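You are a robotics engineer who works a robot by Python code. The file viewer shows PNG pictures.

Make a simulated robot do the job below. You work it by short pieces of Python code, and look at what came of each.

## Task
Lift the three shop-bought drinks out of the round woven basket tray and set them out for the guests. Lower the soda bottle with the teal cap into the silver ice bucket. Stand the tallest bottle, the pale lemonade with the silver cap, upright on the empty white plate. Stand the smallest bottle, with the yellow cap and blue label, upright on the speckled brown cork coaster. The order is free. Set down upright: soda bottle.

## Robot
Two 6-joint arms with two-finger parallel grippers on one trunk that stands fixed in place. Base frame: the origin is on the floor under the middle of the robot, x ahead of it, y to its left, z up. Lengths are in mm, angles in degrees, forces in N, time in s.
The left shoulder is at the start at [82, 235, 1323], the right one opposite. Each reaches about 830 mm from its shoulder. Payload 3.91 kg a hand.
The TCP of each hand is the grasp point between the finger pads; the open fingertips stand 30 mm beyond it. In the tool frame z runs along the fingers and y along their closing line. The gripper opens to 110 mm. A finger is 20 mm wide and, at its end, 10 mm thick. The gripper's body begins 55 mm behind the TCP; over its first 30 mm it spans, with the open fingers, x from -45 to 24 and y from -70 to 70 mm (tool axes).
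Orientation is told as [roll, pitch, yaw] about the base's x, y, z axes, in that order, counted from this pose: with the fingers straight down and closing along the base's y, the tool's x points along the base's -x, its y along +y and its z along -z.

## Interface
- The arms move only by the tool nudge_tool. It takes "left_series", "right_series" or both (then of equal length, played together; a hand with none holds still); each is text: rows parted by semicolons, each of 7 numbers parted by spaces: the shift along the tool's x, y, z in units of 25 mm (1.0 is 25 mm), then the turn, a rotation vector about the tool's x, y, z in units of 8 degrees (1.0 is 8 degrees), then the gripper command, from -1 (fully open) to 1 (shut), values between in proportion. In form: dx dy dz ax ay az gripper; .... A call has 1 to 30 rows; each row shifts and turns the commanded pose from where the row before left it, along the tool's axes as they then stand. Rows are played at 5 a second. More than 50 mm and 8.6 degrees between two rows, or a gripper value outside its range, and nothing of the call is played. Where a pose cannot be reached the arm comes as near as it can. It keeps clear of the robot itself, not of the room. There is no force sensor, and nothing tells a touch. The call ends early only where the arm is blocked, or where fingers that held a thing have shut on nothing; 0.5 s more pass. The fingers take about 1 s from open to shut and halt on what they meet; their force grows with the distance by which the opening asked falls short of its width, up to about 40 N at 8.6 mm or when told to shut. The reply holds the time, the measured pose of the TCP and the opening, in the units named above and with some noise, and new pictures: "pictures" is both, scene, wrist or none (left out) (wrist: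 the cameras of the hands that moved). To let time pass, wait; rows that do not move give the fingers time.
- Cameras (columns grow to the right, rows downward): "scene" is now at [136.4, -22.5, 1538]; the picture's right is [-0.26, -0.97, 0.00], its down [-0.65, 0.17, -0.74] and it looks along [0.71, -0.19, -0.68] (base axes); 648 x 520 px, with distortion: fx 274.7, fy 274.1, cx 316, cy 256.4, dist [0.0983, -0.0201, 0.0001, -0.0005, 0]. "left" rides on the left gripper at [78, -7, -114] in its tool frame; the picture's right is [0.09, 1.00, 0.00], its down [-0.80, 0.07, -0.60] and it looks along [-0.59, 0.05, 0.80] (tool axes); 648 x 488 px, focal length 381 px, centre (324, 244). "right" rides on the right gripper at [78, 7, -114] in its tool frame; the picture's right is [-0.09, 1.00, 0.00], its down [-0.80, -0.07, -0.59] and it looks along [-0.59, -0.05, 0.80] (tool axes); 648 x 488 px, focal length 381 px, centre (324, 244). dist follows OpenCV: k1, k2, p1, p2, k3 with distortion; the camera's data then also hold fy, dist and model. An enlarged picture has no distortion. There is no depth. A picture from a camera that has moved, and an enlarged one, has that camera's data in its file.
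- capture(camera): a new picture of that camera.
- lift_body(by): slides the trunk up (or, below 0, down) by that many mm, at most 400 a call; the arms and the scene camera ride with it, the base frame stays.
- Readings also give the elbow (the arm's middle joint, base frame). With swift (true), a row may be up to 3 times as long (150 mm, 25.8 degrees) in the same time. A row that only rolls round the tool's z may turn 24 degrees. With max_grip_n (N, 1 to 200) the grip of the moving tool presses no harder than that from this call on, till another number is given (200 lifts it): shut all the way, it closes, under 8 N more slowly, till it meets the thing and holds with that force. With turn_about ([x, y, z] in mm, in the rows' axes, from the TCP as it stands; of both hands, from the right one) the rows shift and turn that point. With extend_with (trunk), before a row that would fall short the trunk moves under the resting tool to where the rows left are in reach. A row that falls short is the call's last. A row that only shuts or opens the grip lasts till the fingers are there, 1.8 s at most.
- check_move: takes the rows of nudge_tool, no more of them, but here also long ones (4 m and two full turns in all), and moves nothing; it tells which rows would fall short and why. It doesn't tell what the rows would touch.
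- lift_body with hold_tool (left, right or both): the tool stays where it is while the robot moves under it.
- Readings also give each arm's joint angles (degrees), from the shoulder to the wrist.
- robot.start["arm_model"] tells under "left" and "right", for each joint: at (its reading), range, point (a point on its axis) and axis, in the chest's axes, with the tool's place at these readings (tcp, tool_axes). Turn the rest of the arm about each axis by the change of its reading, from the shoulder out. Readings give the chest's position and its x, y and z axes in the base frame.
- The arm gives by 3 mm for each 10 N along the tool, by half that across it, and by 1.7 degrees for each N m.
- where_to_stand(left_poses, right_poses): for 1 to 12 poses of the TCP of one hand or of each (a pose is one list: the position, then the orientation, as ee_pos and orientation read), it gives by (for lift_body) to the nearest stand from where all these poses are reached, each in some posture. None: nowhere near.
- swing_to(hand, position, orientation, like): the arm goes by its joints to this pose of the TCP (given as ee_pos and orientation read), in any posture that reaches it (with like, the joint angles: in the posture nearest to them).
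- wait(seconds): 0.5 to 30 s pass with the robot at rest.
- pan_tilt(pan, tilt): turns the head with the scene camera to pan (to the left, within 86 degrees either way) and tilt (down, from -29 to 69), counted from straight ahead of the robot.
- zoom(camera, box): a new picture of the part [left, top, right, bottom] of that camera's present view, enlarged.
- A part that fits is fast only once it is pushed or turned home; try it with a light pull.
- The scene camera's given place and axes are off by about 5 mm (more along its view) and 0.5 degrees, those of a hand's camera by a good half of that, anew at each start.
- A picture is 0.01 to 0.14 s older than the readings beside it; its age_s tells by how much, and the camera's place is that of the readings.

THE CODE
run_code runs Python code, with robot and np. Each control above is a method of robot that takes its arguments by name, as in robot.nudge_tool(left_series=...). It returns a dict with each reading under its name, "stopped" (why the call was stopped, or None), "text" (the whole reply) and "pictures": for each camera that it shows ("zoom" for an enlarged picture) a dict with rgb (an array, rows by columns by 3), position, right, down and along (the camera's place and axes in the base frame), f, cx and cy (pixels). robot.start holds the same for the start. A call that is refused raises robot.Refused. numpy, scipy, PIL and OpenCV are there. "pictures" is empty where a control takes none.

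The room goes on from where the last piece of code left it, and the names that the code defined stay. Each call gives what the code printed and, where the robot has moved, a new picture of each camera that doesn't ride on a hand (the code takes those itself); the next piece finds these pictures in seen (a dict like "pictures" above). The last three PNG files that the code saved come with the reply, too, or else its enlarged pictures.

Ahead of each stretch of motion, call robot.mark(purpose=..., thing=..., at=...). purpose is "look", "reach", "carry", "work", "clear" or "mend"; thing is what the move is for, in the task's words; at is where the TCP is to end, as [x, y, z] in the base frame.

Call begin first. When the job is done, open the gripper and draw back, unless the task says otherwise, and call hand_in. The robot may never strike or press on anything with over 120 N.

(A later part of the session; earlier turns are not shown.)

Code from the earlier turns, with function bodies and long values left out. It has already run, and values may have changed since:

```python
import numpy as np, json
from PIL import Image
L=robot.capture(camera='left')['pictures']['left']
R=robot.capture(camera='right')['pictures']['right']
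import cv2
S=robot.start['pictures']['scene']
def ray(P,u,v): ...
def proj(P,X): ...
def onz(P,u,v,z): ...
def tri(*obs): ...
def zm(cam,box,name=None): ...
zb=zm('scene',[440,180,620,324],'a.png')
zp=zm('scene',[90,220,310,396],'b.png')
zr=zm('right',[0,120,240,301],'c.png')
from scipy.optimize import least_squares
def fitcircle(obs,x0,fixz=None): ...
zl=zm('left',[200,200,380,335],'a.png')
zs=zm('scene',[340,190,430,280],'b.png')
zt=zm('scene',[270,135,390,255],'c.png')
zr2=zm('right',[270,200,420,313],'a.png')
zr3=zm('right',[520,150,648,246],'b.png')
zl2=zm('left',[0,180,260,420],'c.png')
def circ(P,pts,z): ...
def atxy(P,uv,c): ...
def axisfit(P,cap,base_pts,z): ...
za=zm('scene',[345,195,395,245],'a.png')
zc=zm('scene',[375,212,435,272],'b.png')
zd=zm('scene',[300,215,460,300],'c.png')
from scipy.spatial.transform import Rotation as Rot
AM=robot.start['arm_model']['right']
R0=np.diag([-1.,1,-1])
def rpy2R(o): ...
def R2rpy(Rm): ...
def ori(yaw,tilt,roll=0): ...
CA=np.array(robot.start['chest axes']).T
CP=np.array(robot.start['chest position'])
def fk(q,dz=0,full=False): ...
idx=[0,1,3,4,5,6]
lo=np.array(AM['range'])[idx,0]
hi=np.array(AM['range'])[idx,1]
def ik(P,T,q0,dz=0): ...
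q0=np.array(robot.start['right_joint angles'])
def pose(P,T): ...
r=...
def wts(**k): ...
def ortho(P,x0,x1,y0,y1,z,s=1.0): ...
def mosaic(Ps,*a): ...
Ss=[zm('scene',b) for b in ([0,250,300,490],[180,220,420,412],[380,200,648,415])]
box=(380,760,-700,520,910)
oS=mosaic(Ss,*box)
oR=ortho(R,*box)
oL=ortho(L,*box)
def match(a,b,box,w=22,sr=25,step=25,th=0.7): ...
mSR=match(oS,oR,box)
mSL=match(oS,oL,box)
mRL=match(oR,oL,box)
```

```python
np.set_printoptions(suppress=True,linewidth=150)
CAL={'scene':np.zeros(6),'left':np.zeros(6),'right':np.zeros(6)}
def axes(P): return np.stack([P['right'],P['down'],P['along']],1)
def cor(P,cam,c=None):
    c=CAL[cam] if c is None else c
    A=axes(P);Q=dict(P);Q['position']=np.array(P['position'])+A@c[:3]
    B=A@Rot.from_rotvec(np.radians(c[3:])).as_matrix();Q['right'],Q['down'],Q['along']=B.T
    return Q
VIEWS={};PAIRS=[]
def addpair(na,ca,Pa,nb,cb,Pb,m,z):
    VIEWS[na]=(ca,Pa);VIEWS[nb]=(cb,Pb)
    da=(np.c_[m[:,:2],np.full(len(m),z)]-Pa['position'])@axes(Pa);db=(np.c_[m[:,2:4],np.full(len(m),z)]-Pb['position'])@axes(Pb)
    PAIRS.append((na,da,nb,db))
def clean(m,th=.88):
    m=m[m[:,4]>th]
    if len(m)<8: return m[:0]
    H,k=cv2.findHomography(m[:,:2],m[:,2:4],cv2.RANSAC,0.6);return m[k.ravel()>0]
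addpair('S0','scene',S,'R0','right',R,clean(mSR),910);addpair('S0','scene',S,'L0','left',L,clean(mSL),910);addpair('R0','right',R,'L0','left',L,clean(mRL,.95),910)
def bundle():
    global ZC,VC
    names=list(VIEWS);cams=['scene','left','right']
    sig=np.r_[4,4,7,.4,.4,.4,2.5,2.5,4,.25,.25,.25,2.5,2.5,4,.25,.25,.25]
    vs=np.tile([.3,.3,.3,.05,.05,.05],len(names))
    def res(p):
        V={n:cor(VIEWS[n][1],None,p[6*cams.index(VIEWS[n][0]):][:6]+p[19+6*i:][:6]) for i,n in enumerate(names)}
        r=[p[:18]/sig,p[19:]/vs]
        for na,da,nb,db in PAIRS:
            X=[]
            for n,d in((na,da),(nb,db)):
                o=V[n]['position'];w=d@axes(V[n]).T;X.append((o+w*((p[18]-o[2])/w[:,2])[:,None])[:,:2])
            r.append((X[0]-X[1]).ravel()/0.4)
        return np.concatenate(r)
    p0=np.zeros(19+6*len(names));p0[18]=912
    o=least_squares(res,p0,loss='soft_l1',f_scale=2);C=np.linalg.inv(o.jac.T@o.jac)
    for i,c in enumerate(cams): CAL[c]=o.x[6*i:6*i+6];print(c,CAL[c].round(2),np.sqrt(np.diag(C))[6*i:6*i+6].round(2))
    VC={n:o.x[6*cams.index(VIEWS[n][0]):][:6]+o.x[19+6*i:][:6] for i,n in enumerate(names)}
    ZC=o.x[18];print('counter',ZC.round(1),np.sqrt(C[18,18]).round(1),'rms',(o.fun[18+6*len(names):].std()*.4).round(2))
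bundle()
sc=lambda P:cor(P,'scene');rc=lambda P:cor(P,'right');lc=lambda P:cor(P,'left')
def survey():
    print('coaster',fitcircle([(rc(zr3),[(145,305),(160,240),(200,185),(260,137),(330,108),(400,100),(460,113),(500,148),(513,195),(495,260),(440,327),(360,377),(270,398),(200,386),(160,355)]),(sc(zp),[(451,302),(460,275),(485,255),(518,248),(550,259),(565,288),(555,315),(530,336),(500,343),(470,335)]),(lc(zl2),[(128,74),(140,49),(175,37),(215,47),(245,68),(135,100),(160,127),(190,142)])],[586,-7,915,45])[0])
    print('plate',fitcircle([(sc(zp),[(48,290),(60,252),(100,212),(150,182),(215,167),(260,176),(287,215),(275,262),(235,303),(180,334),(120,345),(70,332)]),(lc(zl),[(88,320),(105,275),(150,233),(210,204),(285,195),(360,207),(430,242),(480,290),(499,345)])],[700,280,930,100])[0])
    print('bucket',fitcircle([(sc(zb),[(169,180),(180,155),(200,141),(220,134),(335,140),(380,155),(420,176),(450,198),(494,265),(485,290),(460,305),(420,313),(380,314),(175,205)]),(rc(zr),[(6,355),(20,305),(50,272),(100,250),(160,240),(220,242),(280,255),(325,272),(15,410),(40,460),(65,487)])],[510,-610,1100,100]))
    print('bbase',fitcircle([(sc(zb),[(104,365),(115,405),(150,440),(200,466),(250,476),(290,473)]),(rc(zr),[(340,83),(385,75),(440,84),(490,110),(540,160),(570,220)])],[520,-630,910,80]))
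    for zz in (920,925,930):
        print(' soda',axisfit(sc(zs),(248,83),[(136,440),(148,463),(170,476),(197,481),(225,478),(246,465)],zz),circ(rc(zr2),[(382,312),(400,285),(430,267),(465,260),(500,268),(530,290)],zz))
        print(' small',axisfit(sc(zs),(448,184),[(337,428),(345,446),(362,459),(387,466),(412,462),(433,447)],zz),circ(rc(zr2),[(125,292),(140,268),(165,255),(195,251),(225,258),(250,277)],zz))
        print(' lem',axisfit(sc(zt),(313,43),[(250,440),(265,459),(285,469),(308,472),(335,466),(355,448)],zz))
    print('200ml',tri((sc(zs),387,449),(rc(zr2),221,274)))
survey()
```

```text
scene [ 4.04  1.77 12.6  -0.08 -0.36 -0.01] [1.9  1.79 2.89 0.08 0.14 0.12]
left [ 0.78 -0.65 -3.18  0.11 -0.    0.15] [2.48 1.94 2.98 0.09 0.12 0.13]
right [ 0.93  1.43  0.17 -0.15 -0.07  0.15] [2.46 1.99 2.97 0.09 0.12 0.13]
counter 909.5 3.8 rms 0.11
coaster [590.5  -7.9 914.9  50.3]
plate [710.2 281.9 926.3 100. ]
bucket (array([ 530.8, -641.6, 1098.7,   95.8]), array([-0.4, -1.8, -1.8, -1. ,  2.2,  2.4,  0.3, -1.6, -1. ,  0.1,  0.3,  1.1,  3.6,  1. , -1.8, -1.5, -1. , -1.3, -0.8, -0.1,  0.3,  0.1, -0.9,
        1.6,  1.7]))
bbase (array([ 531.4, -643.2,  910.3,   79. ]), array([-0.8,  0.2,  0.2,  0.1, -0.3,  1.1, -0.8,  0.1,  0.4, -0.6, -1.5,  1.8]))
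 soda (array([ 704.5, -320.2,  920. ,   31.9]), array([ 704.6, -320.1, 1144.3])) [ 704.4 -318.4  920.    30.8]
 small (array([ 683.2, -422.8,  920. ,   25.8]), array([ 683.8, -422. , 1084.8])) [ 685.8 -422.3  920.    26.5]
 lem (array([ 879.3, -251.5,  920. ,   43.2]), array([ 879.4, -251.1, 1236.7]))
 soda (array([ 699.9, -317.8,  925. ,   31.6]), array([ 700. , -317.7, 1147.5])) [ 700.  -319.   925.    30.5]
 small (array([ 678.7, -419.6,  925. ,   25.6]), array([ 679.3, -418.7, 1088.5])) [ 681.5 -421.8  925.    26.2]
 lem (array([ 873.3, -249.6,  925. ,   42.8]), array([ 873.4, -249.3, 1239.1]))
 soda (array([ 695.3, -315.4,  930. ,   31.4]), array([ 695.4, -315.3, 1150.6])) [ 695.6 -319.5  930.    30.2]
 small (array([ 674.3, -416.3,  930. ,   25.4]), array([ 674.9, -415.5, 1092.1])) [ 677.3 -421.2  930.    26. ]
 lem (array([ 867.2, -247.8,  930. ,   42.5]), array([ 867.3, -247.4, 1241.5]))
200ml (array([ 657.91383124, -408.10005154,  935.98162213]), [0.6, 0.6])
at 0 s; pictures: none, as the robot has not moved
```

```python
def prof(P,c,pts):
    for uv in pts:
        X=atxy(P,uv,c);print('  ',uv,'z',X[2],'r',np.hypot(*(X[:2]-c[:2])).round(1))
LEM=np.array([878.5,-251.]);SODA=np.array([703.5,-319.3]);SM=np.array([684,-422.])
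print('lem');prof(sc(zt),LEM,[(287,45),(338,48),(287,70),(337,75),(290,82),(333,82),(286,110),(336,115),(277,145),(343,150),(265,185),(353,185),(252,225),(363,220),(248,260),(365,250),(249,290),(364,290),(246,330),(366,330),(245,380),(366,380)])
print('soda');prof(sc(za),SODA,[(273,98),(402,105),(267,150),(394,165),(274,178),(380,190),(250,222),(388,230),(215,280),(403,300),(180,360),(415,370),(168,450),(408,460)])
print('small');prof(sc(zc),SM,[(288,90),(390,108),(290,115),(368,135),(282,165),(358,180),(260,205),(355,215),(225,255),(362,270),(205,300),(366,320),(190,370),(350,395),(174,440)])
print('tray rim');pts=[(18,190),(30,240),(70,295),(400,385),(480,365),(550,320),(595,240),(585,175),(30,130)]
for z in (950,960,970): print(circ(sc(zd),pts,z),circ(rc(zr2),[(0,160),(100,128),(200,112),(300,110)],z), onz(rc(zr2),300,110,z).round())
print('handle',tri((sc(zd),385,382),(rc(zr2),340,112)))
print('bowl');pts=[(65,120),(110,140),(170,152),(300,148),(345,122),(375,85),(370,48)]
for z in (990,1000,1010): print(circ(sc(zs),pts,z))
print('cooktop',[onz(sc(zp),u,v,912).round() for u,v in ((45,125),(620,37))])
ze=zm('scene',[300,138,360,198],'a.png');zf=zm('scene',[295,180,375,250],'b.png')
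```

```text
lem
   (287, 45) z 1235.8 r 16.6
   (338, 48) z 1234.2 r 15.7
   (287, 70) z 1219.8 r 16.4
   (337, 75) z 1217.0 r 15.7
   (290, 82) z 1212.0 r 14.4
   (333, 82) z 1212.4 r 13.3
   (286, 110) z 1193.4 r 16.8
   (336, 115) z 1190.4 r 16.0
   (277, 145) z 1169.3 r 22.6
   (343, 150) z 1166.4 r 21.6
   (265, 185) z 1140.6 r 30.8
   (353, 185) z 1141.5 r 29.4
   (252, 225) z 1110.6 r 40.0
   (363, 220) z 1115.7 r 37.6
   (248, 260) z 1083.0 r 43.1
   (365, 250) z 1092.4 r 40.3
   (249, 290) z 1058.2 r 42.7
   (364, 290) z 1059.9 r 41.3
   (246, 330) z 1023.8 r 45.3
   (366, 330) z 1025.8 r 44.5
   (245, 380) z 978.1 r 46.7
   (366, 380) z 980.4 r 47.0
soda
   (273, 98) z 1143.3 r 15.5
   (402, 105) z 1145.6 r 16.1
   (267, 150) z 1128.1 r 15.3
   (394, 165) z 1128.1 r 16.6
   (274, 178) z 1120.0 r 12.5
   (380, 190) z 1120.3 r 14.2
   (250, 222) z 1106.0 r 17.1
   (388, 230) z 1108.7 r 17.9
   (215, 280) z 1086.9 r 24.1
   (403, 300) z 1088.2 r 24.7
   (180, 360) z 1060.0 r 30.8
   (415, 370) z 1066.8 r 31.0
   (168, 450) z 1028.8 r 31.1
   (408, 460) z 1036.9 r 33.5
small
   (288, 90) z 1079.5 r 14.6
   (390, 108) z 1080.8 r 17.0
   (290, 115) z 1070.2 r 12.2
   (368, 135) z 1068.9 r 12.8
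   (282, 165) z 1050.4 r 10.8
   (358, 180) z 1051.0 r 13.6
   (260, 205) z 1032.7 r 14.5
   (355, 215) z 1037.2 r 15.6
   (225, 255) z 1009.3 r 21.7
   (362, 270) z 1016.0 r 22.6
   (205, 300) z 988.3 r 24.8
   (366, 320) z 996.0 r 28.3
   (190, 370) z 955.6 r 24.4
   (350, 395) z 962.2 r 30.2
   (174, 440) z 921.1 r 24.1
tray rim
[ 801.3 -392.3  950.   230. ] [ 782.8 -404.2  950.   206.5] [ 579. -374.  950.]
[ 789.9 -386.   960.   226. ] [ 771.7 -403.5  960.   202. ] [ 572. -374.  960.]
[ 778.5 -379.7  970.   222. ] [ 760.6 -402.7  970.   197.5] [ 565. -374.  970.]
handle (array([ 579.74361283, -360.58710524,  949.08006255]), [1.3, 1.3])
bowl
[ 970.7 -417.   990.   115.1]
[ 955.3 -409.8 1000.   113. ]
[ 939.9 -402.6 1010.   110.8]
cooktop [array([939., 452., 912.]), array([ 931., -187.,  912.])]
at 0 s; pictures: a.png, b.png
```

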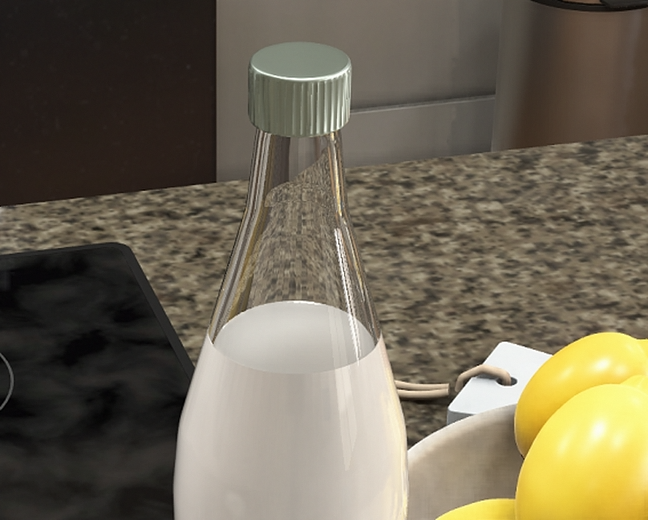

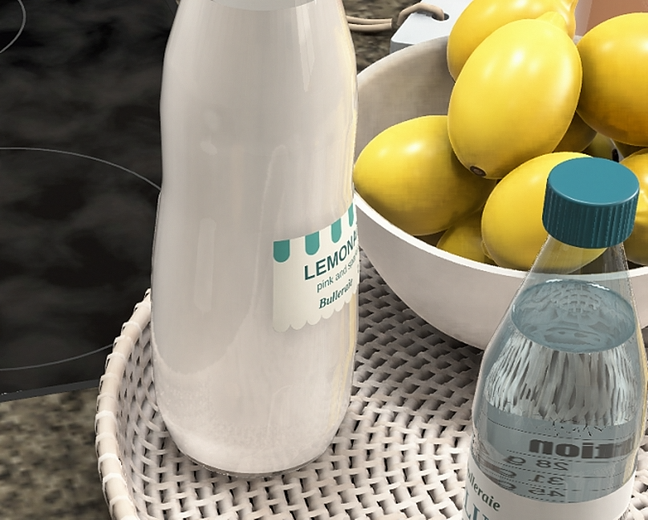

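```python
from scipy.interpolate import BSpline
import warnings;warnings.filterwarnings('ignore')
ST=dict(robot.start)
def cur(h): return np.array(ST[h+'_ee_pos'],float),rpy2R(ST[h+'_orientation'])
def g_of(w): return float(np.clip(1-2*w/110,-1,1))
def curve(W,deg=2,n=600):
    W=np.array(W,float);k=min(deg,len(W)-1)
    t=np.r_[np.zeros(k),np.linspace(0,1,len(W)-k+1),np.ones(k)]
    return BSpline(t,W,k)(np.linspace(0,1,n))
def plan(W,v=35,w=7.5,n=None,ramp=3,deg=2):
    # W rows: x y z yaw tilt roll width (control points of a smooth curve)
    C=curve(W,deg);Rs=Rot.from_matrix(np.array([ori(*c[3:6]) for c in C]))
    ds=np.maximum(np.linalg.norm(np.diff(C[:,:3],axis=0),axis=1)/v,np.degrees((Rs[:-1].inv()*Rs[1:]).magnitude())/w)+1e-9
    s=np.r_[0,np.cumsum(ds)]
    def prof_(n): 
        k=np.arange(n)+.5;return np.minimum(1,np.minimum(k,n-k)/ramp)
    if n is None:
        n=1
        while prof_(n).sum()<s[-1]: n+=1
    p=prof_(n);sk=np.r_[0,np.cumsum(p)]/p.sum()*s[-1]
    return np.stack([np.interp(sk,s,C[:,i]) for i in range(7)],1)
def rows(h,Pl,start=None):
    p,T=cur(h) if start is None else start;out=[]
    dp=p-Pl[0,:3];dr=Rot.from_matrix(T@ori(*Pl[0,3:6]).T).as_rotvec();n=len(Pl)-1
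    for i,c in enumerate(Pl[1:]):
        f=1-(i+1)/n
        p2=c[:3]+f*dp;T2=Rot.from_rotvec(f*dr).as_matrix()@ori(*c[3:6])
        out.append(np.r_[T.T@(p2-p)/25,np.degrees(Rot.from_matrix(T.T@T2).as_rotvec())/8,g_of(c[6])]);p,T=p2,T2
    return out
def ser(rs): return '; '.join(' '.join('%.4f'%x for x in r) for r in rs)
def show(r):
    for h in('left','right'): print(h,r[h+'_ee_pos'],ytr(rpy2R(r[h+'_orientation'])),r[h+'_width'],r[h+'_joint angles'])
    print('t',r['t'],'stopped',r['stopped'],'chest',r['chest position'])
def ytr(T):
    z=T[:,2];tilt=np.degrees(np.arccos(np.clip(-z[2],-1,1)));yaw=np.degrees(np.arctan2(z[1],z[0])) if tilt>2 else 0
    M=ori(yaw,tilt).T@T;return np.round([yaw,tilt,np.degrees(np.arctan2(M[1,0],M[0,0]))],1)
def go(pictures='wrist',**k):
    a={}
    for h in('left','right'):
        if h in k:
            x=k.pop(h);a[h+'_series']=x if isinstance(x,str) else ser(x)
    r=robot.nudge_tool(pictures=pictures,**a,**k);ST.update(r);show(r);return r
def sim(Pl,q,dz=0,every=3):
    for i,c in enumerate(Pl):
        q2,e=ik(c[:3],ori(*c[3:6]),q,dz)
        if i%every==0 or i==len(Pl)-1 or e>2: print(i,c[:6].round(),q2.round(),round(e,1),'step',np.abs(q2-q).max().round(),'elbow',fk(q2,dz,True)[2][3].round())
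        q=q2
    return q
GS=np.r_[SODA,1137];TS=ori(-10,40,180);PRE=GS-75*TS[:,2];print(PRE)
for roll in(180,-180):
    P1=plan([[348,-377,1295,0,0,0,110],[560,-315,1290,-8,28,roll*.7,80],[*PRE,-10,40,roll,66]],w=8)
    print(len(P1));q=sim(P1,q0);print(robot.check_move(right_series=ser(rows('right',P1)))['text'])
```

```text
[ 656.02333338 -310.92858272 1194.45333323]
29
0 [ 348. -377. 1295.    0.    0.    0.] [   3.  136.    0.  123.  -48.   69. -155.] 0.0 step 2.0 elbow [  91. -479. 1576.]
3 [ 366. -372. 1294.   -1.    2.   11.] [  -1.  141.    0.  122.  -45.   63. -147.] 0.0 step 5.0 elbow [ 103. -456. 1595.]
6 [ 402. -362. 1292.   -2.    7.   32.] [  -6.  147.    0.  120.  -41.   52. -128.] 4.8 step 7.0 elbow [ 123. -428. 1613.]
7 [ 414. -358. 1291.   -2.    9.   39.] [  -7.  147.    0.  119.  -41.   49. -121.] 10.1 step 7.0 elbow [ 126. -428. 1613.]
8 [ 426. -355. 1290.   -3.   10.   46.] [  -8.  147.    0.  119.  -41.   46. -113.] 15.5 step 7.0 elbow [ 129. -428. 1612.]
9 [ 438. -352. 1288.   -3.   12.   54.] [  -9.  147.    0.  119.  -42.   43. -106.] 20.9 step 7.0 elbow [ 132. -428. 1612.]
10 [ 450. -349. 1286.   -4.   13.   61.] [ -9. 147.   0. 119. -42.  40. -99.] 26.4 step 7.0 elbow [ 135. -428. 1611.]
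11 [ 463. -346. 1284.   -4.   15.   68.] [-10. 147.   0. 119. -43.  37. -91.] 32.0 step 7.0 elbow [ 139. -428. 1610.]
12 [ 475. -343. 1282.   -5.   17.   75.] [-11. 147.   0. 118. -43.  34. -84.] 37.7 step 7.0 elbow [ 143. -429. 1609.]
13 [ 487. -340. 1279.   -5.   18.   82.] [-13. 147.   0. 118. -43.  31. -76.] 43.6 step 7.0 elbow [ 147. -429. 1607.]
14 [ 499. -337. 1276.   -5.   20.   89.] [-14. 147.   0. 118. -44.  27. -69.] 49.6 step 7.0 elbow [ 151. -429. 1606.]
15 [ 511. -334. 1273.   -6.   21.   97.] [-15. 147.   0. 118. -44.  24. -62.] 55.8 step 7.0 elbow [ 156. -430. 1604.]
16 [ 524. -331. 1270.   -6.   23.  104.] [-16. 147.   0. 118. -45.  21. -54.] 62.2 step 7.0 elbow [ 161. -430. 1603.]
17 [ 536. -328. 1266.   -7.   25.  111.] [-18. 147.   0. 118. -45.  17. -47.] 68.9 step 7.0 elbow [ 166. -431. 1601.]
18 [ 548. -326. 1261.   -7.   26.  118.] [-19. 147.   0. 117. -46.  14. -40.] 75.8 step 7.0 elbow [ 171. -431. 1598.]
19 [ 561. -323. 1256.   -7.   28.  125.] [-21. 147.   0. 117. -46.  10. -33.] 83.0 step 7.0 elbow [ 176. -432. 1596.]
20 [ 573. -321. 1251.   -8.   29.  133.] [-22. 147.   0. 117. -45.   7. -27.] 90.5 step 6.0 elbow [ 182. -433. 1593.]
21 [ 586. -319. 1245.   -8.   31.  140.] [-24. 147.   0. 116. -42.   4. -23.] 98.3 step 4.0 elbow [ 188. -434. 1590.]
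22 [ 598. -317. 1238.   -9.   33.  147.] [-26. 147.   0. 116.  -5.   1. -54.] 106.5 step 38.0 elbow [ 194. -434. 1587.]
23 [ 611. -315. 1230.   -9.   34.  154.] [-28. 147.   0. 115. -62.  -3.  10.] 115.2 step 64.0 elbow [ 200. -435. 1583.]
24 [ 624. -314. 1222.   -9.   36.  162.] [-30. 147.   0. 115. -59.  -6.  13.] 124.4 step 4.0 elbow [ 206. -436. 1579.]
25 [ 637. -312. 1212.  -10.   38.  169.] [-32. 147.   0. 114. -58.  -9.  19.] 134.1 step 6.0 elbow [ 212. -437. 1575.]
26 [ 647. -311. 1203.  -10.   39.  175.] [-33. 147.   0. 113. -58. -12.  24.] 142.7 step 6.0 elbow [ 217. -438. 1571.]
27 [ 654. -311. 1197.  -10.   40.  179.] [-35. 147.   0. 113. -59. -13.  28.] 148.1 step 4.0 elbow [ 221. -439. 1568.]
28 [ 656. -311. 1194.  -10.   40.  180.] [-35. 147.   0. 113. -59. -13.  29.] 150.0 step 1.0 elbow [ 222. -439. 1567.]
right hand would fall short: row 6, 7, 8, 9, 10, 11, 12, 13, 14, 15, 16, 17, 18, 19, 20, 21, 22, 23, 24, 25, 26 (row 6: joint 2 at its end (1 is at the shoulder); short by 5.0 mm and 2.0 degrees; another posture of the arm reaches the last pose; with extend_with the robot looks for a place from which the rows are in reach)
26
0 [ 348. -377. 1295.    0.    0.    0.] [   3.  136.    0.  123.  -48.   69. -155.] 0.0 step 2.0 elbow [  91. -479. 1576.]
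3 [ 369. -371. 1294.   -1.    3.  -12.] [  -2.  142.    0.  122.  -45.   62. -170.] 0.0 step 8.0 elbow [ 105. -453. 1598.]
4 [ 383. -367. 1294.   -1.    5.  -21.] [  -0.  140.    0.  124.  -49.   58. -172.] 14.5 step 5.0 elbow [ 100. -459. 1593.]
5 [ 397. -363. 1293.   -2.    6.  -29.] [   1.  139.    0.  127.  -56.   54. -172.] 30.6 step 7.0 elbow [  96. -466. 1587.]
6 [ 411. -359. 1291.   -2.    8.  -37.] [  -0.  141.    0.  130.  -62.   47. -172.] 44.9 step 7.0 elbow [ 100. -457. 1595.]
7 [ 425. -355. 1290.   -3.   10.  -45.] [  -5.  147.    0.  132.  -68.   37. -172.] 55.8 step 10.0 elbow [ 117. -427. 1614.]
8 [ 439. -352. 1288.   -3.   12.  -54.] [  -7.  147.    0.  133.  -78.   32. -172.] 63.5 step 9.0 elbow [ 124. -428. 1613.]
9 [ 453. -348. 1286.   -4.   14.  -62.] [  -9.  147.    0.  133.  -87.   28. -172.] 69.3 step 9.0 elbow [ 133. -428. 1611.]
10 [ 467. -345. 1284.   -4.   16.  -70.] [ -11.  147.    0.  133.  -96.   24. -172.] 73.5 step 10.0 elbow [ 141. -429. 1609.]
11 [ 481. -341. 1281.   -5.   17.  -78.] [ -14.  147.    0.  132. -106.   20. -172.] 76.7 step 10.0 elbow [ 150. -429. 1606.]
12 [ 495. -338. 1278.   -5.   19.  -87.] [ -16.  147.    0.  130. -116.   17. -172.] 79.0 step 10.0 elbow [ 159. -430. 1603.]
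13 [ 509. -334. 1274.   -6.   21.  -95.] [ -18.  147.    0.  128. -125.   13. -172.] 80.7 step 10.0 elbow [ 168. -431. 1600.]
14 [ 523. -331. 1270.   -6.   23. -103.] [ -21.  147.    0.  126. -135.    9. -172.] 82.2 step 9.0 elbow [ 176. -432. 1596.]
15 [ 536. -328. 1266.   -7.   25. -111.] [ -23.  147.    0.  123. -144.    6. -172.] 83.8 step 9.0 elbow [ 182. -433. 1593.]
16 [ 550. -325. 1260.   -7.   27. -119.] [ -24.  147.    0.  120. -153.    2. -172.] 85.9 step 9.0 elbow [ 187. -433. 1590.]
17 [ 564. -323. 1255.   -8.   28. -128.] [ -25.  147.    0.  117. -164.   -2. -169.] 89.4 step 11.0 elbow [ 190. -434. 1589.]
18 [ 579. -320. 1248.   -8.   30. -136.] [ -25.  147.    0.  117. -164.   -2. -172.] 97.1 step 3.0 elbow [ 191. -434. 1588.]
19 [ 593. -318. 1241.   -8.   32. -144.] [ -25.  147.    0.  116. -164.   -2. -172.] 113.5 step 1.0 elbow [ 191. -434. 1588.]
20 [ 607. -316. 1233.   -9.   34. -152.] [ -25.  147.    0.  116. -164.   -2. -172.] 135.9 step 0.0 elbow [ 191. -434. 1588.]
21 [ 621. -314. 1224.   -9.   36. -160.] [ -25.  147.    0.  115. -164.   -2. -172.] 162.1 step 0.0 elbow [ 192. -434. 1588.]
22 [ 635. -312. 1213.  -10.   37. -168.] [ -26.  147.    0.  115. -164.   -2. -172.] 190.6 step 0.0 elbow [ 193. -434. 1587.]
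23 [ 647. -311. 1203.  -10.   39. -175.] [ -26.  147.    0.  114. -164.   -1. -172.] 215.6 step 0.0 elbow [ 195. -435. 1586.]
24 [ 654. -311. 1197.  -10.   40. -179.] [ -27.  147.    0.  114. -164.   -1. -172.] 231.0 step 0.0 elbow [ 196. -435. 1585.]
25 [ 656. -311. 1194.  -10.   40. -180.] [ -27.  147.    0.  114. -164.   -1. -172.] 236.3 step 0.0 elbow [ 196. -435. 1585.]
right hand would fall short: row 4, 5, 6, 7, 8, 9, 10, 11, 12, 13, 14, 15, 16, 17, 18, 19, 20, 21, 22, 23, 24 (row 4: joint 6 at its end (1 is at the shoulder); short by 10.0 mm and 5.0 degrees; another posture of the arm reaches the last pose; with extend_with the robot looks for a place from which the rows are in reach)
at 0 s; pictures: scene
```

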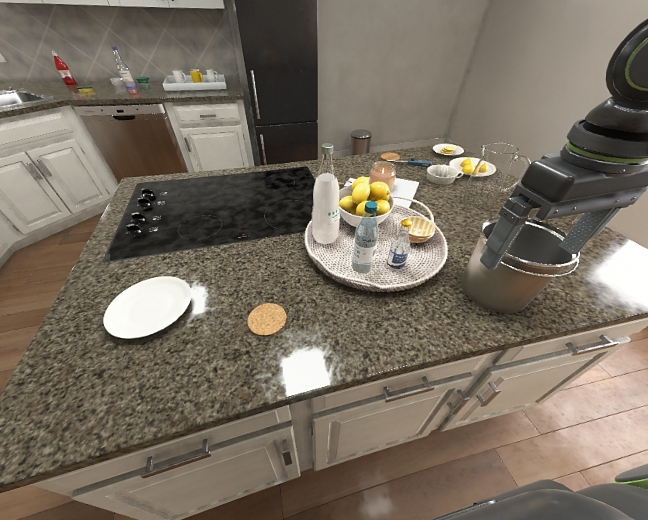

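```python
def use(h):
    global AM
    AM=robot.start['arm_model'][h]
def sols(P,T,dz=0,n=24):
    rng=np.random.default_rng(0);out=[]
    for i in range(n):
        q=np.zeros(7);q[idx]=rng.uniform(lo,hi);q,e=ik(P,T,q,dz)
        if e<1.5 and not any(np.abs(q-o).max()<5 for o in out): out.append(q)
    return out
use('right')
for name,P,T,dz in [('pre',PRE,TS,0),('grasp',GS,TS,0),('up',[640,-400,1350],ori(-20,40,180),0),('over',[531,-642,1350],ori(-40,40,180),0),('in',[531,-642,1129],ori(-40,40,180),0),('lem',[872,-251,1065],ori(0,80,180),-200),('mid',[680,-60,1055],ori(20,80,180),-200),('small',[684,-422,1058],ori(-15,70,180),-200),('coaster',[590,-8,1053],ori(25,70,180),-200)]:
    print(name)
    for q in sols(P,T,dz,14): print('   ',q.round(),fk(q,dz,True)[2][3].round())
```

```text
pre
    [  46.   24.    0.   99.   15. -105. -160.] [ 352. -350. 1123.]
grasp
    [  45.   22.    0.   86.   12.  -91. -164.] [ 350. -336. 1114.]
up
over
    [  44.   78.    0.   83. -130.   99.   33.] [ 215. -563. 1309.]
    [  44.   78.    0.   83.   50.  -99. -147.] [ 215. -562. 1309.]
    [-23. 136.   0.  79. -66.  41.  41.] [ 164. -484. 1554.]
in
    [  15.   69.    0.   90. -138.   74.   44.] [ 154. -561. 1211.]
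    [  15.   69.    0.   90.   42.  -74. -136.] [ 154. -561. 1211.]
    [ -59.  144.    0.   85. -118.    9.  107.] [ 267. -472. 1491.]
lem
    [  63.   15.    0.   53.    6.  -35. -170.] [ 414. -275.  994.]
mid
small
    [  38.   39.    0.  100.   14.  -71. -154.] [ 301. -438.  933.]
coaster
at 0 s; pictures: none, as the robot has not moved
```

```python
use('right')
qs=np.array([46,24,0,99,25,-90,-150.])
def tr(name,P,y,t,r,dz,q=qs):
    q,e=ik(P,ori(y,t,r),q,dz);print(name,np.round(P),y,t,r,dz,q.round(),round(e,1),fk(q,dz,True)[2][3].round())
for t in(50,60):
    T=ori(0,t,180)
    tr('pre',GS-90*T[:,2],0,t,180,0);tr('grasp',GS,0,t,180,0);tr('up',[690,-330,1300],0,t,180,0);tr('up2',[620,-480,1350],-15,t,180,0);tr('over',[531,-642,1350],-30,t,180,0);tr('in',[531,-642,1129],-30,t,180,0)
for dz in(-100,-150):
    tr('prelem',[760,-270,1090],10,80,180,dz);tr('lem',[872,-251,1068],10,80,180,dz);tr('lift',[860,-240,1140],10,80,180,dz)
    for y in(25,35): tr('mid',[740,-20,1058],y,80,180,dz)
    tr('back',[660,-80,1075],35,80,180,dz)
    for t in(50,65,80):
        tr('presmall',np.array([684,-422,1058])-80*ori(-5,t)[:,2],-5,t,180,dz);tr('small',[684,-422,1058],-5,t,180,dz);tr('coaster',[590,-8,1053],40,t,180,dz)
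use('left');ql=np.array([46,24,0,99,0,-60,0.])
for dz in(-100,-150):
    tr('Lpre',[640,30,1080],-25,80,0,dz,ql);tr('Lmid',[740,-20,1058],-25,80,0,dz,ql);tr('Lplate',[710,282,1063],0,80,0,dz,ql)
use('right')
```

```text
pre [ 635. -319. 1195.] 0 50 180 0 [  37.   31.    0.  109.   25.  -93. -163.] 0.0 [ 307. -396. 1103.]
grasp [ 704. -319. 1137.] 0 50 180 0 [  39.   24.    0.   91.   19.  -79. -171.] 0.0 [ 322. -358. 1094.]
up [ 690 -330 1300] 0 50 180 0 [  55.   33.    0.   93.   28.  -97. -167.] 0.0 [ 377. -388. 1192.]
up2 [ 620 -480 1350] -15 50 180 0 [  51.   58.    0.   96.   42.  -97. -156.] 0.0 [ 302. -505. 1251.]
over [ 531 -642 1350] -30 50 180 0 [  27.   90.    0.   90.   63.  -75. -146.] 0.0 [ 145. -581. 1343.]
in [ 531 -642 1129] -30 50 180 0 [   5.   74.    0.   93.   43.  -55. -137.] 0.0 [ 115. -572. 1229.]
pre [ 626. -319. 1182.] 0 60 180 0 [  29.   30.    0.  114.   21.  -81. -162.] 0.0 [ 269. -400. 1074.]
grasp [ 704. -319. 1137.] 0 60 180 0 [  34.   24.    0.   94.   17.  -67. -170.] 0.0 [ 298. -360. 1074.]
up [ 690 -330 1300] 0 60 180 0 [  50.   34.    0.   99.   26.  -87. -165.] 0.0 [ 358. -397. 1167.]
up2 [ 620 -480 1350] -15 60 180 0 [  44.   61.    0.  102.   40.  -86. -151.] 0.0 [ 275. -520. 1238.]
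over [ 531 -642 1350] -30 60 180 0 [   4.  107.    0.   95.   64.  -47. -127.] 0.7 [  99. -570. 1428.]
in [ 531 -642 1129] -30 60 180 0 [  -0.   73.    0.   96.   29.  -47. -126.] 0.0 [  98. -571. 1222.]
prelem [ 760 -270 1090] 10 80 180 -100 [  38.   18.    0.   87.   15.  -44. -172.] 20.8 [ 322. -322.  979.]
lem [ 872 -251 1068] 10 80 180 -100 [  56.   13.    0.   47.    7.  -22. -172.] 30.3 [ 395. -269. 1055.]
lift [ 860 -240 1140] 10 80 180 -100 [  58.   14.    0.   58.   10.  -35. -172.] 26.1 [ 401. -275. 1066.]
mid [ 740  -20 1058] 25 80 180 -100 [  42.  -14.    0.   76.  -11.  -37. -172.] 49.9 [ 312. -127.  978.]
mid [ 740  -20 1058] 35 80 180 -100 [  44.  -13.    0.   75.   -5.  -38. -172.] 80.7 [ 320. -132.  983.]
back [ 660  -80 1075] 35 80 180 -100 [  35.    0.    0.  106.   22.  -69. -172.] 86.5 [ 301. -218.  947.]
presmall [ 623. -417. 1109.] -5 50 180 -100 [  33.   48.    0.  105.   38.  -85. -158.] 0.0 [ 265. -482. 1050.]
small [ 684 -422 1058] -5 50 180 -100 [  36.   39.    0.   90.   31.  -76. -167.] 0.0 [ 294. -439. 1027.]
coaster [ 590   -8 1053] 40 50 180 -100 [  44.   -7.    0.  105.   24. -106. -172.] 86.8 [ 331. -165.  982.]
presmall [ 612. -416. 1092.] -5 65 180 -100 [  21.   49.    0.  112.   29.  -66. -152.] 0.0 [ 210. -492. 1020.]
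small [ 684 -422 1058] -5 65 180 -100 [  29.   39.    0.   94.   25.  -58. -164.] 0.0 [ 259. -443. 1001.]
coaster [ 590   -8 1053] 40 65 180 -100 [  38.   -7.    0.  111.   26.  -94. -172.] 99.8 [ 306. -173.  958.]
presmall [ 606. -415. 1072.] -5 80 180 -100 [  12.   44.    0.  113.   13.  -45. -147.] 0.0 [ 167. -478.  984.]
small [ 684 -422 1058] -5 80 180 -100 [  23.   37.    0.   95.   16.  -39. -159.] 0.0 [ 232. -437.  977.]
coaster [ 590   -8 1053] 40 80 180 -100 [  33.   -7.    0.  114.   26.  -82. -172.] 116.0 [ 281. -175.  939.]
prelem [ 760 -270 1090] 10 80 180 -150 [  43.   21.    0.   89.   18.  -50. -172.] 15.9 [ 341. -333.  952.]
lem [ 872 -251 1068] 10 80 180 -150 [  58.   14.    0.   52.    9.  -29. -172.] 29.7 [ 403. -274. 1019.]
lift [ 860 -240 1140] 10 80 180 -150 [  62.   16.    0.   60.   12.  -40. -172.] 25.2 [ 412. -279. 1040.]
mid [ 740  -20 1058] 25 80 180 -150 [  46.  -12.    0.   81.   -7.  -46. -172.] 47.9 [ 332. -132.  945.]
mid [ 740  -20 1058] 35 80 180 -150 [  48.  -10.    0.   81.    3.  -51. -172.] 75.8 [ 343. -145.  951.]
back [ 660  -80 1075] 35 80 180 -150 [  40.    3.    0.  108.   25.  -73. -172.] 70.9 [ 325. -230.  917.]
presmall [ 623. -417. 1109.] -5 50 180 -150 [  40.   51.    0.  104.   41.  -90. -157.] 0.0 [ 285. -488. 1031.]
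small [ 684 -422 1058] -5 50 180 -150 [  41.   42.    0.   91.   33.  -82. -166.] 0.0 [ 311. -446. 1004.]
coaster [ 590   -8 1053] 40 50 180 -150 [  49.   -6.    0.  107.   26. -109. -172.] 69.1 [ 353. -167.  955.]
presmall [ 612. -416. 1092.] -5 65 180 -150 [  27.   53.    0.  113.   33.  -71. -151.] 0.0 [ 229. -505. 1002.]
small [ 684 -422 1058] -5 65 180 -150 [  33.   42.    0.   96.   28.  -64. -162.] 0.0 [ 276. -454.  976.]
coaster [ 590   -8 1053] 40 65 180 -150 [  43.   -6.    0.  113.   27.  -98. -172.] 81.1 [ 330. -176.  928.]
presmall [ 606. -415. 1072.] -5 80 180 -150 [  17.   50.    0.  116.   18.  -51. -144.] 0.0 [ 185. -499.  965.]
small [ 684 -422 1058] -5 80 180 -150 [  27.   40.    0.   98.   19.  -45. -158.] 0.0 [ 248. -451.  950.]
coaster [ 590   -8 1053] 40 80 180 -150 [  37.   -6.    0.  116.   28.  -85. -172.] 96.9 [ 305. -180.  906.]
Lpre [ 640   30 1080] -25 80 0 -100 [ 27. -17.   0. 106.  10. -57. -21.] 0.0 [244. 122. 932.]
Lmid [ 740  -20 1058] -25 80 0 -100 [ 42. -13.   0.  77.   9. -38. -15.] 0.0 [313. 129. 976.]
Lplate [ 710  282 1063] 0 80 0 -100 [ 30.  17.   0.  97.   6. -46.  12.] 0.0 [278. 321. 944.]
Lpre [ 640   30 1080] -25 80 0 -150 [ 34. -16.   0. 109.   7. -64. -15.] 0.0 [274. 124. 899.]
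Lmid [ 740  -20 1058] -25 80 0 -150 [ 46. -13.   0.  80.   7. -45. -11.] 0.0 [330. 129. 943.]
Lplate [ 710  282 1063] 0 80 0 -150 [ 34.  19.   0. 100.   7. -54.  13.] 0.0 [301. 331. 915.]
at 0 s; pictures: none, as the robot has not moved
```

```python
use('right')
TS=ori(-10,50,0);PRE=GS-80*TS[:,2]
qp,e=ik(PRE,TS,[40,30,0,100,15,-90,15]);print(qp.round(),e)
for f in np.linspace(0,1,11):
    p,T,pts=fk(q0+(qp-q0)*f,0,True);print(round(f,1),p.round(),ytr(T),pts[3].round())
qp2=qp.copy();qp2[4]-=180;qp2[5]*=-1;qp2[6]-=180;print(qp2)
for P,y,t in (([450,-540,1290],-35,0),([440,-520,1270],-30,10),([440,-530,1250],-30,15),([430,-540,1220],-30,20)):
    print(P,y,t)
    for seed in([60,70,0,100,60,-110,0],[60,70,0,100,-120,110,-170],q0):
        q,e=ik(P,ori(y,t),seed);print('  ',q.round(),round(e,1))
```

```text
[ 39.  23.   0. 108.  10. -97.  20.] 5.047136393867635e-05
0.0 [ 344. -378. 1296.] [0. 0. 0.] [  87. -488. 1567.]
0.1 [ 400. -331. 1308.] [53.8 28.8 74.1] [  86. -530. 1514.]
0.2 [ 450. -303. 1353.] [51.4 56.3 95.7] [  93. -561. 1456.]
0.3 [ 491. -305. 1409.] [ 46.3  81.8 120.6] [ 109. -579. 1394.]
0.4 [ 524. -337. 1456.] [ 36.6 103.3 151. ] [ 132. -583. 1331.]
0.5 [ 553. -387. 1473.] [  19.7  117.1 -170.5] [ 161. -574. 1272.]
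0.6 [ 582. -436. 1453.] [  -1.3  118.5 -126.7] [ 194. -552. 1217.]
0.7 [ 612. -461. 1399.] [-16.6 107.7 -87. ] [ 229. -517. 1171.]
0.8 [ 638. -448. 1325.] [-22.2  90.1 -54.7] [ 264. -470. 1133.]
0.9 [ 651. -394. 1249.] [-19.8  70.  -26.9] [ 296. -414. 1106.]
1.0 [ 643. -309. 1188.] [-10.  50.   0.] [ 322. -350. 1090.]
[  38.69507413   23.03434292    0.          107.69982501 -169.61660445   97.09630129 -159.80097069]
[450, -540, 1290] -35 0
   [  33.   84.    0.   92.   88. -115.   47.] 27.1
   [  33.   84.    0.   92.  -92.  115. -133.] 27.1
   [ -27.  140.    0.   82.  -37.   70. -157.] 0.0
[440, -520, 1270] -30 10
   [  31.   83.    0.  101.   83. -114.   47.] 0.0
   [  31.   83.    0.  101.  -97.  114. -133.] 0.0
   [ -15.  131.    0.   99.  -57.   62. -144.] 0.0
[440, -530, 1250] -30 15
   [ 21.  90.   0. 104.  84. -99.  48.] 0.0
   [  21.   90.    0.  104.  -95.   99. -132.] 0.0
   [ -11.  124.    0.  103.  -69.   61. -138.] 0.0
[430, -540, 1220] -30 20
   [ -1. 107.   0. 108.  91. -71.  50.] 5.8
   [  -1.  107.    0.  108.  -89.   71. -130.] 5.8
   [  -1.  107.    0.  108.  -89.   71. -130.] 5.8
at 0 s; pictures: none, as the robot has not moved
```

```python
TS=ori(-20,50,180);PRE=GS-140*TS[:,2]
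tr('pre',PRE,-20,50,180,0);tr('grasp',GS,-20,50,180,0);tr('up',[695,-330,1280],-20,50,180,0);tr('up2',[620,-480,1350],-28,50,180,0);tr('over',[531,-642,1350],-35,50,180,0);tr('in',[531,-642,1129],-35,50,180,0)
qp,e=ik(PRE,TS,qs)
for f in np.linspace(0,1,11):
    p,T,pts=fk(q0+(qp-q0)*f,0,True);print(round(f,1),p.round(),ytr(T),pts[3].round())
```

```text
pre [ 603. -283. 1227.] -20 50 180 0 [  43.   15.    0.  116.   -5. -113. -158.] 0.0 [ 344. -300. 1094.]
grasp [ 704. -319. 1137.] -20 50 180 0 [  41.   17.    0.   90.   -3.  -85. -156.] 0.0 [ 335. -312. 1088.]
up [ 695 -330 1280] -20 50 180 0 [  56.   24.    0.   93.    5. -102. -157.] 0.0 [ 389. -338. 1173.]
up2 [ 620 -480 1350] -28 50 180 0 [  54.   52.    0.   96.   27. -106. -150.] 0.0 [ 328. -479. 1241.]
over [ 531 -642 1350] -35 50 180 0 [  31.   87.    0.   91.   57.  -81. -142.] 0.0 [ 159. -579. 1329.]
in [ 531 -642 1129] -35 50 180 0 [   7.   72.    0.   94.   38.  -61. -132.] 0.0 [ 123. -568. 1218.]
0.0 [ 344. -378. 1296.] [0. 0. 0.] [  87. -488. 1567.]
0.1 [ 402. -328. 1308.] [51.8 30.  53. ] [  86. -533. 1510.]
0.2 [ 452. -296. 1355.] [50.1 59.  56.2] [  95. -564. 1447.]
0.3 [ 490. -294. 1417.] [45.6 86.1 62.9] [ 114. -581. 1381.]
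0.4 [ 516. -325. 1470.] [ 35.8 109.4  75.7] [ 141. -582. 1315.]
0.5 [ 538. -374. 1492.] [ 16.7 124.6  98.6] [ 175. -567. 1253.]
0.6 [ 561. -422. 1475.] [ -8.4 125.4 128.6] [ 213. -537. 1199.]
0.7 [ 586. -445. 1423.] [-25.4 112.5 151.9] [ 252. -494. 1154.]
0.8 [ 608. -429. 1352.] [-31.   92.9 165.5] [ 290. -438. 1122.]
0.9 [ 617. -371. 1281.] [-28.6  71.3 173.7] [ 321. -372. 1101.]
1.0 [ 603. -283. 1227.] [ -20.   50. -180.] [ 344. -300. 1094.]
at 0 s; pictures: none, as the robot has not moved
```

```python
TS=ori(-15,55,180);PRE=GS-130*TS[:,2]
qp,e=ik(PRE,TS,qs);print(qp.round(),e)
robot.mark(purpose='reach',thing='soda bottle with the teal cap',at=[float(v) for v in GS])
r=robot.swing_to(hand='right',position=[float(v) for v in PRE],orientation=[float(v) for v in R2rpy(TS)],like=[float(v) for v in qp]);ST.update(r);show(r);print(PRE)
R1=robot.capture(camera='right')['pictures']['right']
def draw(P,pts,name):
    im=np.ascontiguousarray(P['rgb']).copy()
    for u,v in proj(P,pts): cv2.drawMarker(im,(int(round(u)),int(round(v))),(255,0,0),cv2.MARKER_CROSS,9,1)
    Image.fromarray(im).save(name)
draw(rc(R1),[[*SODA,1145.5],[*SM,1085],[*LEM,1237],[*LEM,920]],'a.png')
```

```text
[  37.   18.    0.  119.   -0. -104. -159.] 0.00018326062466867278
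Traceback (most recent call last):
  File "code17", line 4, in <module>
    r=robot.swing_to(hand='right',position=[float(v) for v in PRE],orientation=[float(v) for v in R2rpy(TS)],like=[float(v) for v in qp]);ST.update(r);show(r);print(PRE)
Refused: it found no way there; nothing moved
at 0 s; pictures: scene
```

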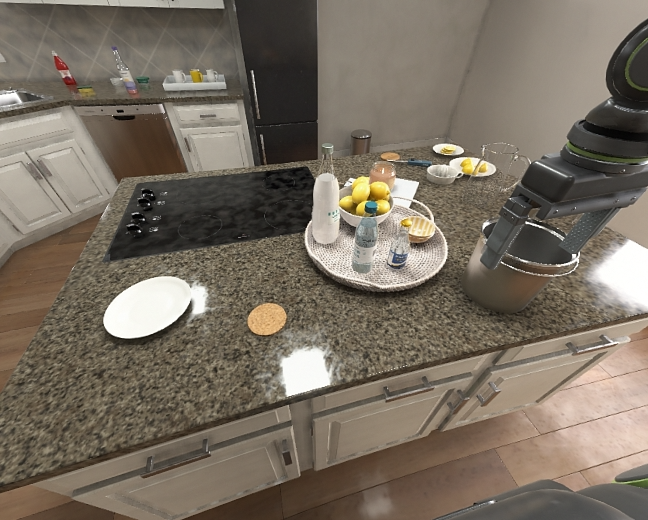

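```python
def dev(qa,qb,dz=0):
    ps=np.array([fk(qa+(qb-qa)*f,dz)[0] for f in np.linspace(0,1,31)]);a,b=ps[0],ps[-1]
    t=np.clip((ps-a)@(b-a)/((b-a)@(b-a)),0,1);return np.linalg.norm(ps-a-t[:,None]*(b-a),axis=1).max().round(),(min(a[2],b[2])-ps[:,2].min()).round()
for P in([610,-320,1215],[620,-350,1260],[620,-380,1300],[620,-400,1340]):
  for y,t in((-15,55),(0,50),(0,40)):
    for nm,seed in(('A',qs),('B',[46,24,0,99,-155,90,20])):
        q,e=ik(P,ori(y,t,180),seed)
        if e<1: print(P,y,t,nm,q.round(),dev(q0,q))
```

```text
[610, -320, 1215] -15 55 A [  37.   25.    0.  117.    6. -101. -156.] (np.float64(231.0), np.float64(0.0))
[610, -320, 1215] 0 50 A [  37.   34.    0.  114.   29.  -98. -159.] (np.float64(236.0), np.float64(0.0))
[610, -320, 1215] 0 50 B [  37.   34.    0.  114. -151.   98.   21.] (np.float64(82.0), np.float64(1.0))
[610, -320, 1215] 0 40 A [  42.   34.    0.  109.   32. -108. -161.] (np.float64(263.0), np.float64(0.0))
[610, -320, 1215] 0 40 B [  42.   34.    0.  109. -148.  108.   19.] (np.float64(91.0), np.float64(0.0))
[620, -350, 1260] -15 55 A [  42.   33.    0.  113.   15. -103. -153.] (np.float64(236.0), np.float64(0.0))
[620, -350, 1260] -15 55 B [  42.   34.    0.  113. -164.  102.   27.] (np.float64(87.0), np.float64(8.0))
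[620, -350, 1260] 0 50 A [  42.   42.    0.  110.   37.  -97. -159.] (np.float64(241.0), np.float64(0.0))
[620, -350, 1260] 0 50 B [  42.   42.    0.  110. -143.   97.   21.] (np.float64(75.0), np.float64(3.0))
[620, -350, 1260] 0 40 A [  48.   40.    0.  104.   39. -108. -161.] (np.float64(269.0), np.float64(0.0))
[620, -350, 1260] 0 40 B [  48.   40.    0.  104. -141.  108.   19.] (np.float64(87.0), np.float64(1.0))
[620, -380, 1300] -15 55 A [  46.   41.    0.  111.   24. -103. -151.] (np.float64(234.0), np.float64(0.0))
[620, -380, 1300] -15 55 B [  46.   41.    0.  111. -156.  103.   29.] (np.float64(78.0), np.float64(12.0))
[620, -380, 1300] 0 50 A [  46.   49.    0.  106.   44.  -97. -159.] (np.float64(239.0), np.float64(0.0))
[620, -380, 1300] 0 50 B [  46.   49.    0.  106. -136.   97.   21.] (np.float64(68.0), np.float64(3.0))
[620, -380, 1300] 0 40 A [  52.   46.    0.  100.   45. -108. -162.] (np.float64(267.0), np.float64(0.0))
[620, -380, 1300] 0 40 B [  52.   46.    0.  100. -135.  108.   18.] (np.float64(82.0), np.float64(0.0))
[620, -400, 1340] -15 55 A [  51.   47.    0.  107.   29. -104. -151.] (np.float64(230.0), np.float64(0.0))
[620, -400, 1340] -15 55 B [  51.   47.    0.  107. -151.  104.   29.] (np.float64(74.0), np.float64(0.0))
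[620, -400, 1340] 0 50 A [  51.   53.    0.  102.   48.  -98. -160.] (np.float64(235.0), np.float64(0.0))
[620, -400, 1340] 0 50 B [  51.   53.    0.  102. -132.   98.   20.] (np.float64(66.0), np.float64(0.0))
[620, -400, 1340] 0 40 A [  57.   50.    0.   95.   48. -109. -164.] (np.float64(263.0), np.float64(0.0))
[620, -400, 1340] 0 40 B [  57.   50.    0.   95. -132.  109.   16.] (np.float64(82.0), np.float64(0.0))
at 0 s; pictures: none, as the robot has not moved
```

```python
qb=np.array([40,30,0,100,-150,80,15.])
for y,t in((5,55),):
    T=ori(y,t,180)
    tr('pre',GS-120*T[:,2],y,t,180,0,qb);tr('grasp',GS,y,t,180,0,qb);tr('up',[695,-330,1280],y,t,180,0,qb);tr('up2',[620,-480,1350],-15,t,180,0,qb);tr('over',[531,-642,1350],-35,t,180,0,qb);tr('in',[531,-642,1129],-35,t,180,0,qb)
for dz in(-100,-150):
  for t in (72,80):
    tr('prelem',[760,-280,1100],15,t,180,dz,qb)
    for y in (10,15): tr('lem',[872,-251,1068],y,t,180,dz,qb)
    tr('lift',[860,-240,1140],15,t,180,dz,qb)
    for y in(40,50): tr('mid',[730,-30,1058],y,t,180,dz,qb)
    tr('back',[660,-100,1085],45,t,180,dz,qb)
  for t in(60,70):
    tr('small',[684,-422,1000],5,t,180,dz,qb);tr('coaster',[590,-8,995],55,t,180,dz,qb)
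```

```text
pre [ 606. -328. 1206.] 5 55 180 0 [  31.   39.    0.  116. -146.   86.   19.] 0.0 [ 272. -440. 1108.]
grasp [ 704. -319. 1137.] 5 55 180 0 [  36.   26.    0.   92. -155.   72.    5.] 0.0 [ 308. -371. 1088.]
up [ 695 -330 1280] 5 55 180 0 [  50.   35.    0.   95. -148.   88.   10.] 0.0 [ 357. -401. 1170.]
up2 [ 620 -480 1350] -15 55 180 0 [  48.   60.    0.   99. -139.   92.   26.] 0.0 [ 288. -513. 1244.]
over [ 531 -642 1350] -35 55 180 0 [  24.   91.    0.   94. -124.   72.   44.] 0.0 [ 138. -582. 1344.]
in [ 531 -642 1129] -35 55 180 0 [   4.   72.    0.   96. -149.   57.   52.] 0.0 [ 114. -568. 1215.]
prelem [ 760 -280 1100] 15 72 180 -100 [  42.   25.    0.   83. -146.   53.   -7.] 0.0 [ 338. -355. 1009.]
lem [ 872 -251 1068] 10 72 180 -100 [  60.   16.    0.   43. -149.   32.  -15.] 0.0 [ 407. -286. 1081.]
lem [ 872 -251 1068] 15 72 180 -100 [  61.   18.    0.   40. -137.   33.  -28.] 0.0 [ 409. -293. 1089.]
lift [ 860 -240 1140] 15 72 180 -100 [  62.   19.    0.   52. -146.   43.  -16.] 0.0 [ 413. -297. 1099.]
mid [ 730  -30 1058] 40 72 180 -100 [  44.   -1.    0.   79. -145.   56.  -28.] 0.0 [ 340. -201.  983.]
mid [ 730  -30 1058] 50 72 180 -100 [  47.    3.    0.   74. -130.   59.  -39.] 0.0 [ 354. -221.  996.]
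back [ 660 -100 1085] 45 72 180 -100 [  36.    9.    0.   99. -133.   68.  -25.] 0.0 [ 313. -273.  959.]
prelem [ 760 -280 1100] 15 80 180 -100 [  39.   24.    0.   83. -144.   42.   -9.] 0.0 [ 325. -354.  995.]
lem [ 872 -251 1068] 10 80 180 -100 [  57.   16.    0.   43. -142.   22.  -22.] 0.0 [ 399. -286. 1066.]
lem [ 872 -251 1068] 15 80 180 -100 [  58.   17.    0.   41. -125.   24.  -39.] 0.0 [ 402. -294. 1074.]
lift [ 860 -240 1140] 15 80 180 -100 [  59.   18.    0.   53. -142.   34.  -19.] 0.0 [ 404. -298. 1080.]
mid [ 730  -30 1058] 40 80 180 -100 [  41.   -1.    0.   79. -138.   47.  -35.] 0.0 [ 327. -202.  971.]
mid [ 730  -30 1058] 50 80 180 -100 [  44.    2.    0.   73. -122.   52.  -46.] 0.0 [ 344. -223.  985.]
back [ 660 -100 1085] 45 80 180 -100 [  33.    9.    0.   98. -127.   59.  -30.] 0.0 [ 297. -274.  946.]
small [ 684 -422 1000] 5 60 180 -100 [  27.   39.    0.   87. -140.   53.   -0.] 0.0 [ 247. -446.  995.]
coaster [590  -8 995] 55 60 180 -100 [  28.   -9.    0.  101. -147.   82.  -37.] 0.0 [ 257. -170.  926.]
small [ 684 -422 1000] 5 70 180 -100 [  23.   38.    0.   87. -140.   40.   -1.] 0.0 [ 228. -445.  981.]
coaster [590  -8 995] 55 70 180 -100 [  24.   -8.    0.  101. -138.   72.  -42.] 0.0 [ 238. -178.  914.]
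prelem [ 760 -280 1100] 15 72 180 -150 [  47.   27.    0.   84. -145.   58.   -4.] 0.0 [ 355. -361.  984.]
lem [ 872 -251 1068] 10 72 180 -150 [  63.   18.    0.   47. -152.   38.  -11.] 0.0 [ 414. -289. 1049.]
lem [ 872 -251 1068] 15 72 180 -150 [  63.   19.    0.   44. -141.   39.  -22.] 0.0 [ 416. -297. 1056.]
lift [ 860 -240 1140] 15 72 180 -150 [  66.   20.    0.   52. -147.   48.  -13.] 0.0 [ 423. -298. 1075.]
mid [ 730  -30 1058] 40 72 180 -150 [  48.    0.    0.   82. -146.   61.  -23.] 0.0 [ 358. -203.  953.]
mid [ 730  -30 1058] 50 72 180 -150 [  51.    4.    0.   76. -131.   63.  -33.] 0.0 [ 371. -223.  966.]
back [ 660 -100 1085] 45 72 180 -150 [  42.   12.    0.  100. -133.   72.  -18.] 0.0 [ 339. -280.  933.]
prelem [ 760 -280 1100] 15 80 180 -150 [  44.   26.    0.   85. -145.   48.   -5.] 0.0 [ 342. -362.  968.]
lem [ 872 -251 1068] 10 80 180 -150 [  60.   17.    0.   48. -148.   29.  -15.] 0.0 [ 406. -291. 1031.]
lem [ 872 -251 1068] 15 80 180 -150 [  60.   19.    0.   46. -134.   30.  -28.] 0.0 [ 408. -298. 1038.]
lift [ 860 -240 1140] 15 80 180 -150 [  63.   20.    0.   55. -144.   39.  -15.] 0.0 [ 414. -301. 1054.]
mid [ 730  -30 1058] 40 80 180 -150 [  45.   -0.    0.   82. -141.   52.  -28.] 0.0 [ 345. -205.  938.]
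mid [ 730  -30 1058] 50 80 180 -150 [  48.    4.    0.   77. -125.   56.  -39.] 0.0 [ 360. -225.  952.]
back [ 660 -100 1085] 45 80 180 -150 [  38.   11.    0.  101. -129.   63.  -22.] 0.0 [ 322. -281.  918.]
small [ 684 -422 1000] 5 60 180 -150 [  30.   42.    0.   90. -139.   59.    3.] 0.0 [ 260. -459.  967.]
coaster [590  -8 995] 55 60 180 -150 [  34.   -8.    0.  105. -146.   88.  -30.] 0.0 [ 285. -173.  892.]
small [ 684 -422 1000] 5 70 180 -150 [  26.   42.    0.   91. -140.   46.    3.] 0.0 [ 239. -460.  952.]
coaster [590  -8 995] 55 70 180 -150 [  29.   -7.    0.  105. -140.   77.  -34.] 0.0 [ 263. -180.  877.]
at 0 s; pictures: none, as the robot has not moved
```

```python
TS=ori(5,55,180);PRE=GS-125*TS[:,2]
qp,e=ik(PRE,TS,qb);print(qp.round(),e,dev(q0,qp))
robot.mark(purpose='reach',thing='soda bottle with the teal cap',at=[float(v) for v in GS])
r=robot.swing_to(hand='right',position=[float(v) for v in PRE],orientation=[float(v) for v in R2rpy(TS)],like=[float(v) for v in qp]);ST.update(r);show(r);print(PRE)
R1=robot.capture(camera='right')['pictures']['right']
def draw(P,pts,name):
    im=np.ascontiguousarray(P['rgb']).copy()
    for u,v in proj(P,pts): cv2.drawMarker(im,(int(round(u)),int(round(v))),(255,0,0),cv2.MARKER_CROSS,9,1)
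    Image.fromarray(im).save(name)
draw(rc(R1),[[*SODA,1145.5],[*SM,1085],[*LEM,1237],[*LEM,920]],'a.png')
```

```text
[  31.   39.    0.  117. -145.   87.   20.] 6.447339513459162e-05 (np.float64(69.0), np.float64(0.0))
Traceback (most recent call last):
  File "code20", line 4, in <module>
    r=robot.swing_to(hand='right',position=[float(v) for v in PRE],orientation=[float(v) for v in R2rpy(TS)],like=[float(v) for v in qp]);ST.update(r);show(r);print(PRE)
Refused: it found no way there; nothing moved
at 0 s; pictures: scene
```

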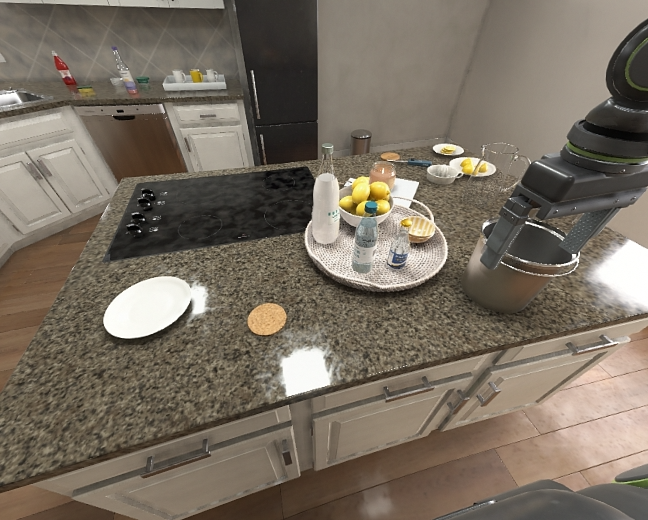

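```python
def rows_pt(h,PT,ws,start=None):
    p,T=cur(h) if start is None else start;out=[]
    for (p2,T2),w in zip(PT,ws):
        T2=Rot.from_matrix(T2).as_matrix()
        out.append(np.r_[T.T@(p2-p)/25,np.degrees(Rot.from_matrix(T.T@T2).as_rotvec())/8,g_of(w)]);p,T=p2,T2
    return out
fs=np.linspace(0,1,29)[1:]
PT=[fk(q0+(qp-q0)*f) for f in fs]
for f,(p,T) in list(zip(fs,PT))[::3]: print((q0+(qp-q0)*f).round(),p.round(),ytr(T))
rs=rows_pt('right',PT,[110]*28)
print(robot.check_move(right_series=ser(rs))['text'])
print(wts(right_poses=[pose(PRE,TS)]),wts(right_poses=[pose(GS,TS)]))
```

```text
[   6.  130.    0.  124.  -53.   72. -148.] [ 350. -385. 1293.] [ 8.3  2.1 13.2]
[   9.  120.    0.  123.  -63.   74. -129.] [ 372. -403. 1280.] [ 7.6  8.4 27.6]
[  11.  110.    0.  122.  -73.   75. -110.] [ 398. -416. 1266.] [ 7.9 15.  44. ]
[ 14. 100.   0. 121. -84.  77. -92.] [ 427. -422. 1252.] [ 8.2 21.8 61.3]
[ 17.  90.   0. 121. -94.  79. -73.] [ 458. -422. 1239.] [ 8.2 28.4 79.4]
[  20.   80.    0.  120. -104.   80.  -55.] [ 489. -416. 1227.] [ 8.  34.8 98.3]
[  23.   70.    0.  119. -115.   82.  -36.] [ 520. -403. 1218.] [  7.6  40.9 117.8]
[  26.   60.    0.  118. -125.   84.  -17.] [ 550. -384. 1212.] [  6.9  46.3 138. ]
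[  28.   50.    0.  117. -135.   85.    1.] [ 578. -359. 1209.] [  6.   51.1 158.8]
[  31.   39.    0.  117. -145.   87.   20.] [ 601. -328. 1209.] [   5.   55. -180.]
right hand would fall short: row 7 (row 7: the arm can't take that pose from this posture; short by 5.0 mm and 3.0 degrees; another posture of the arm reaches the last pose; with extend_with the robot looks for a place from which the rows are in reach)
0.0 0.0
at 0 s; pictures: scene
```

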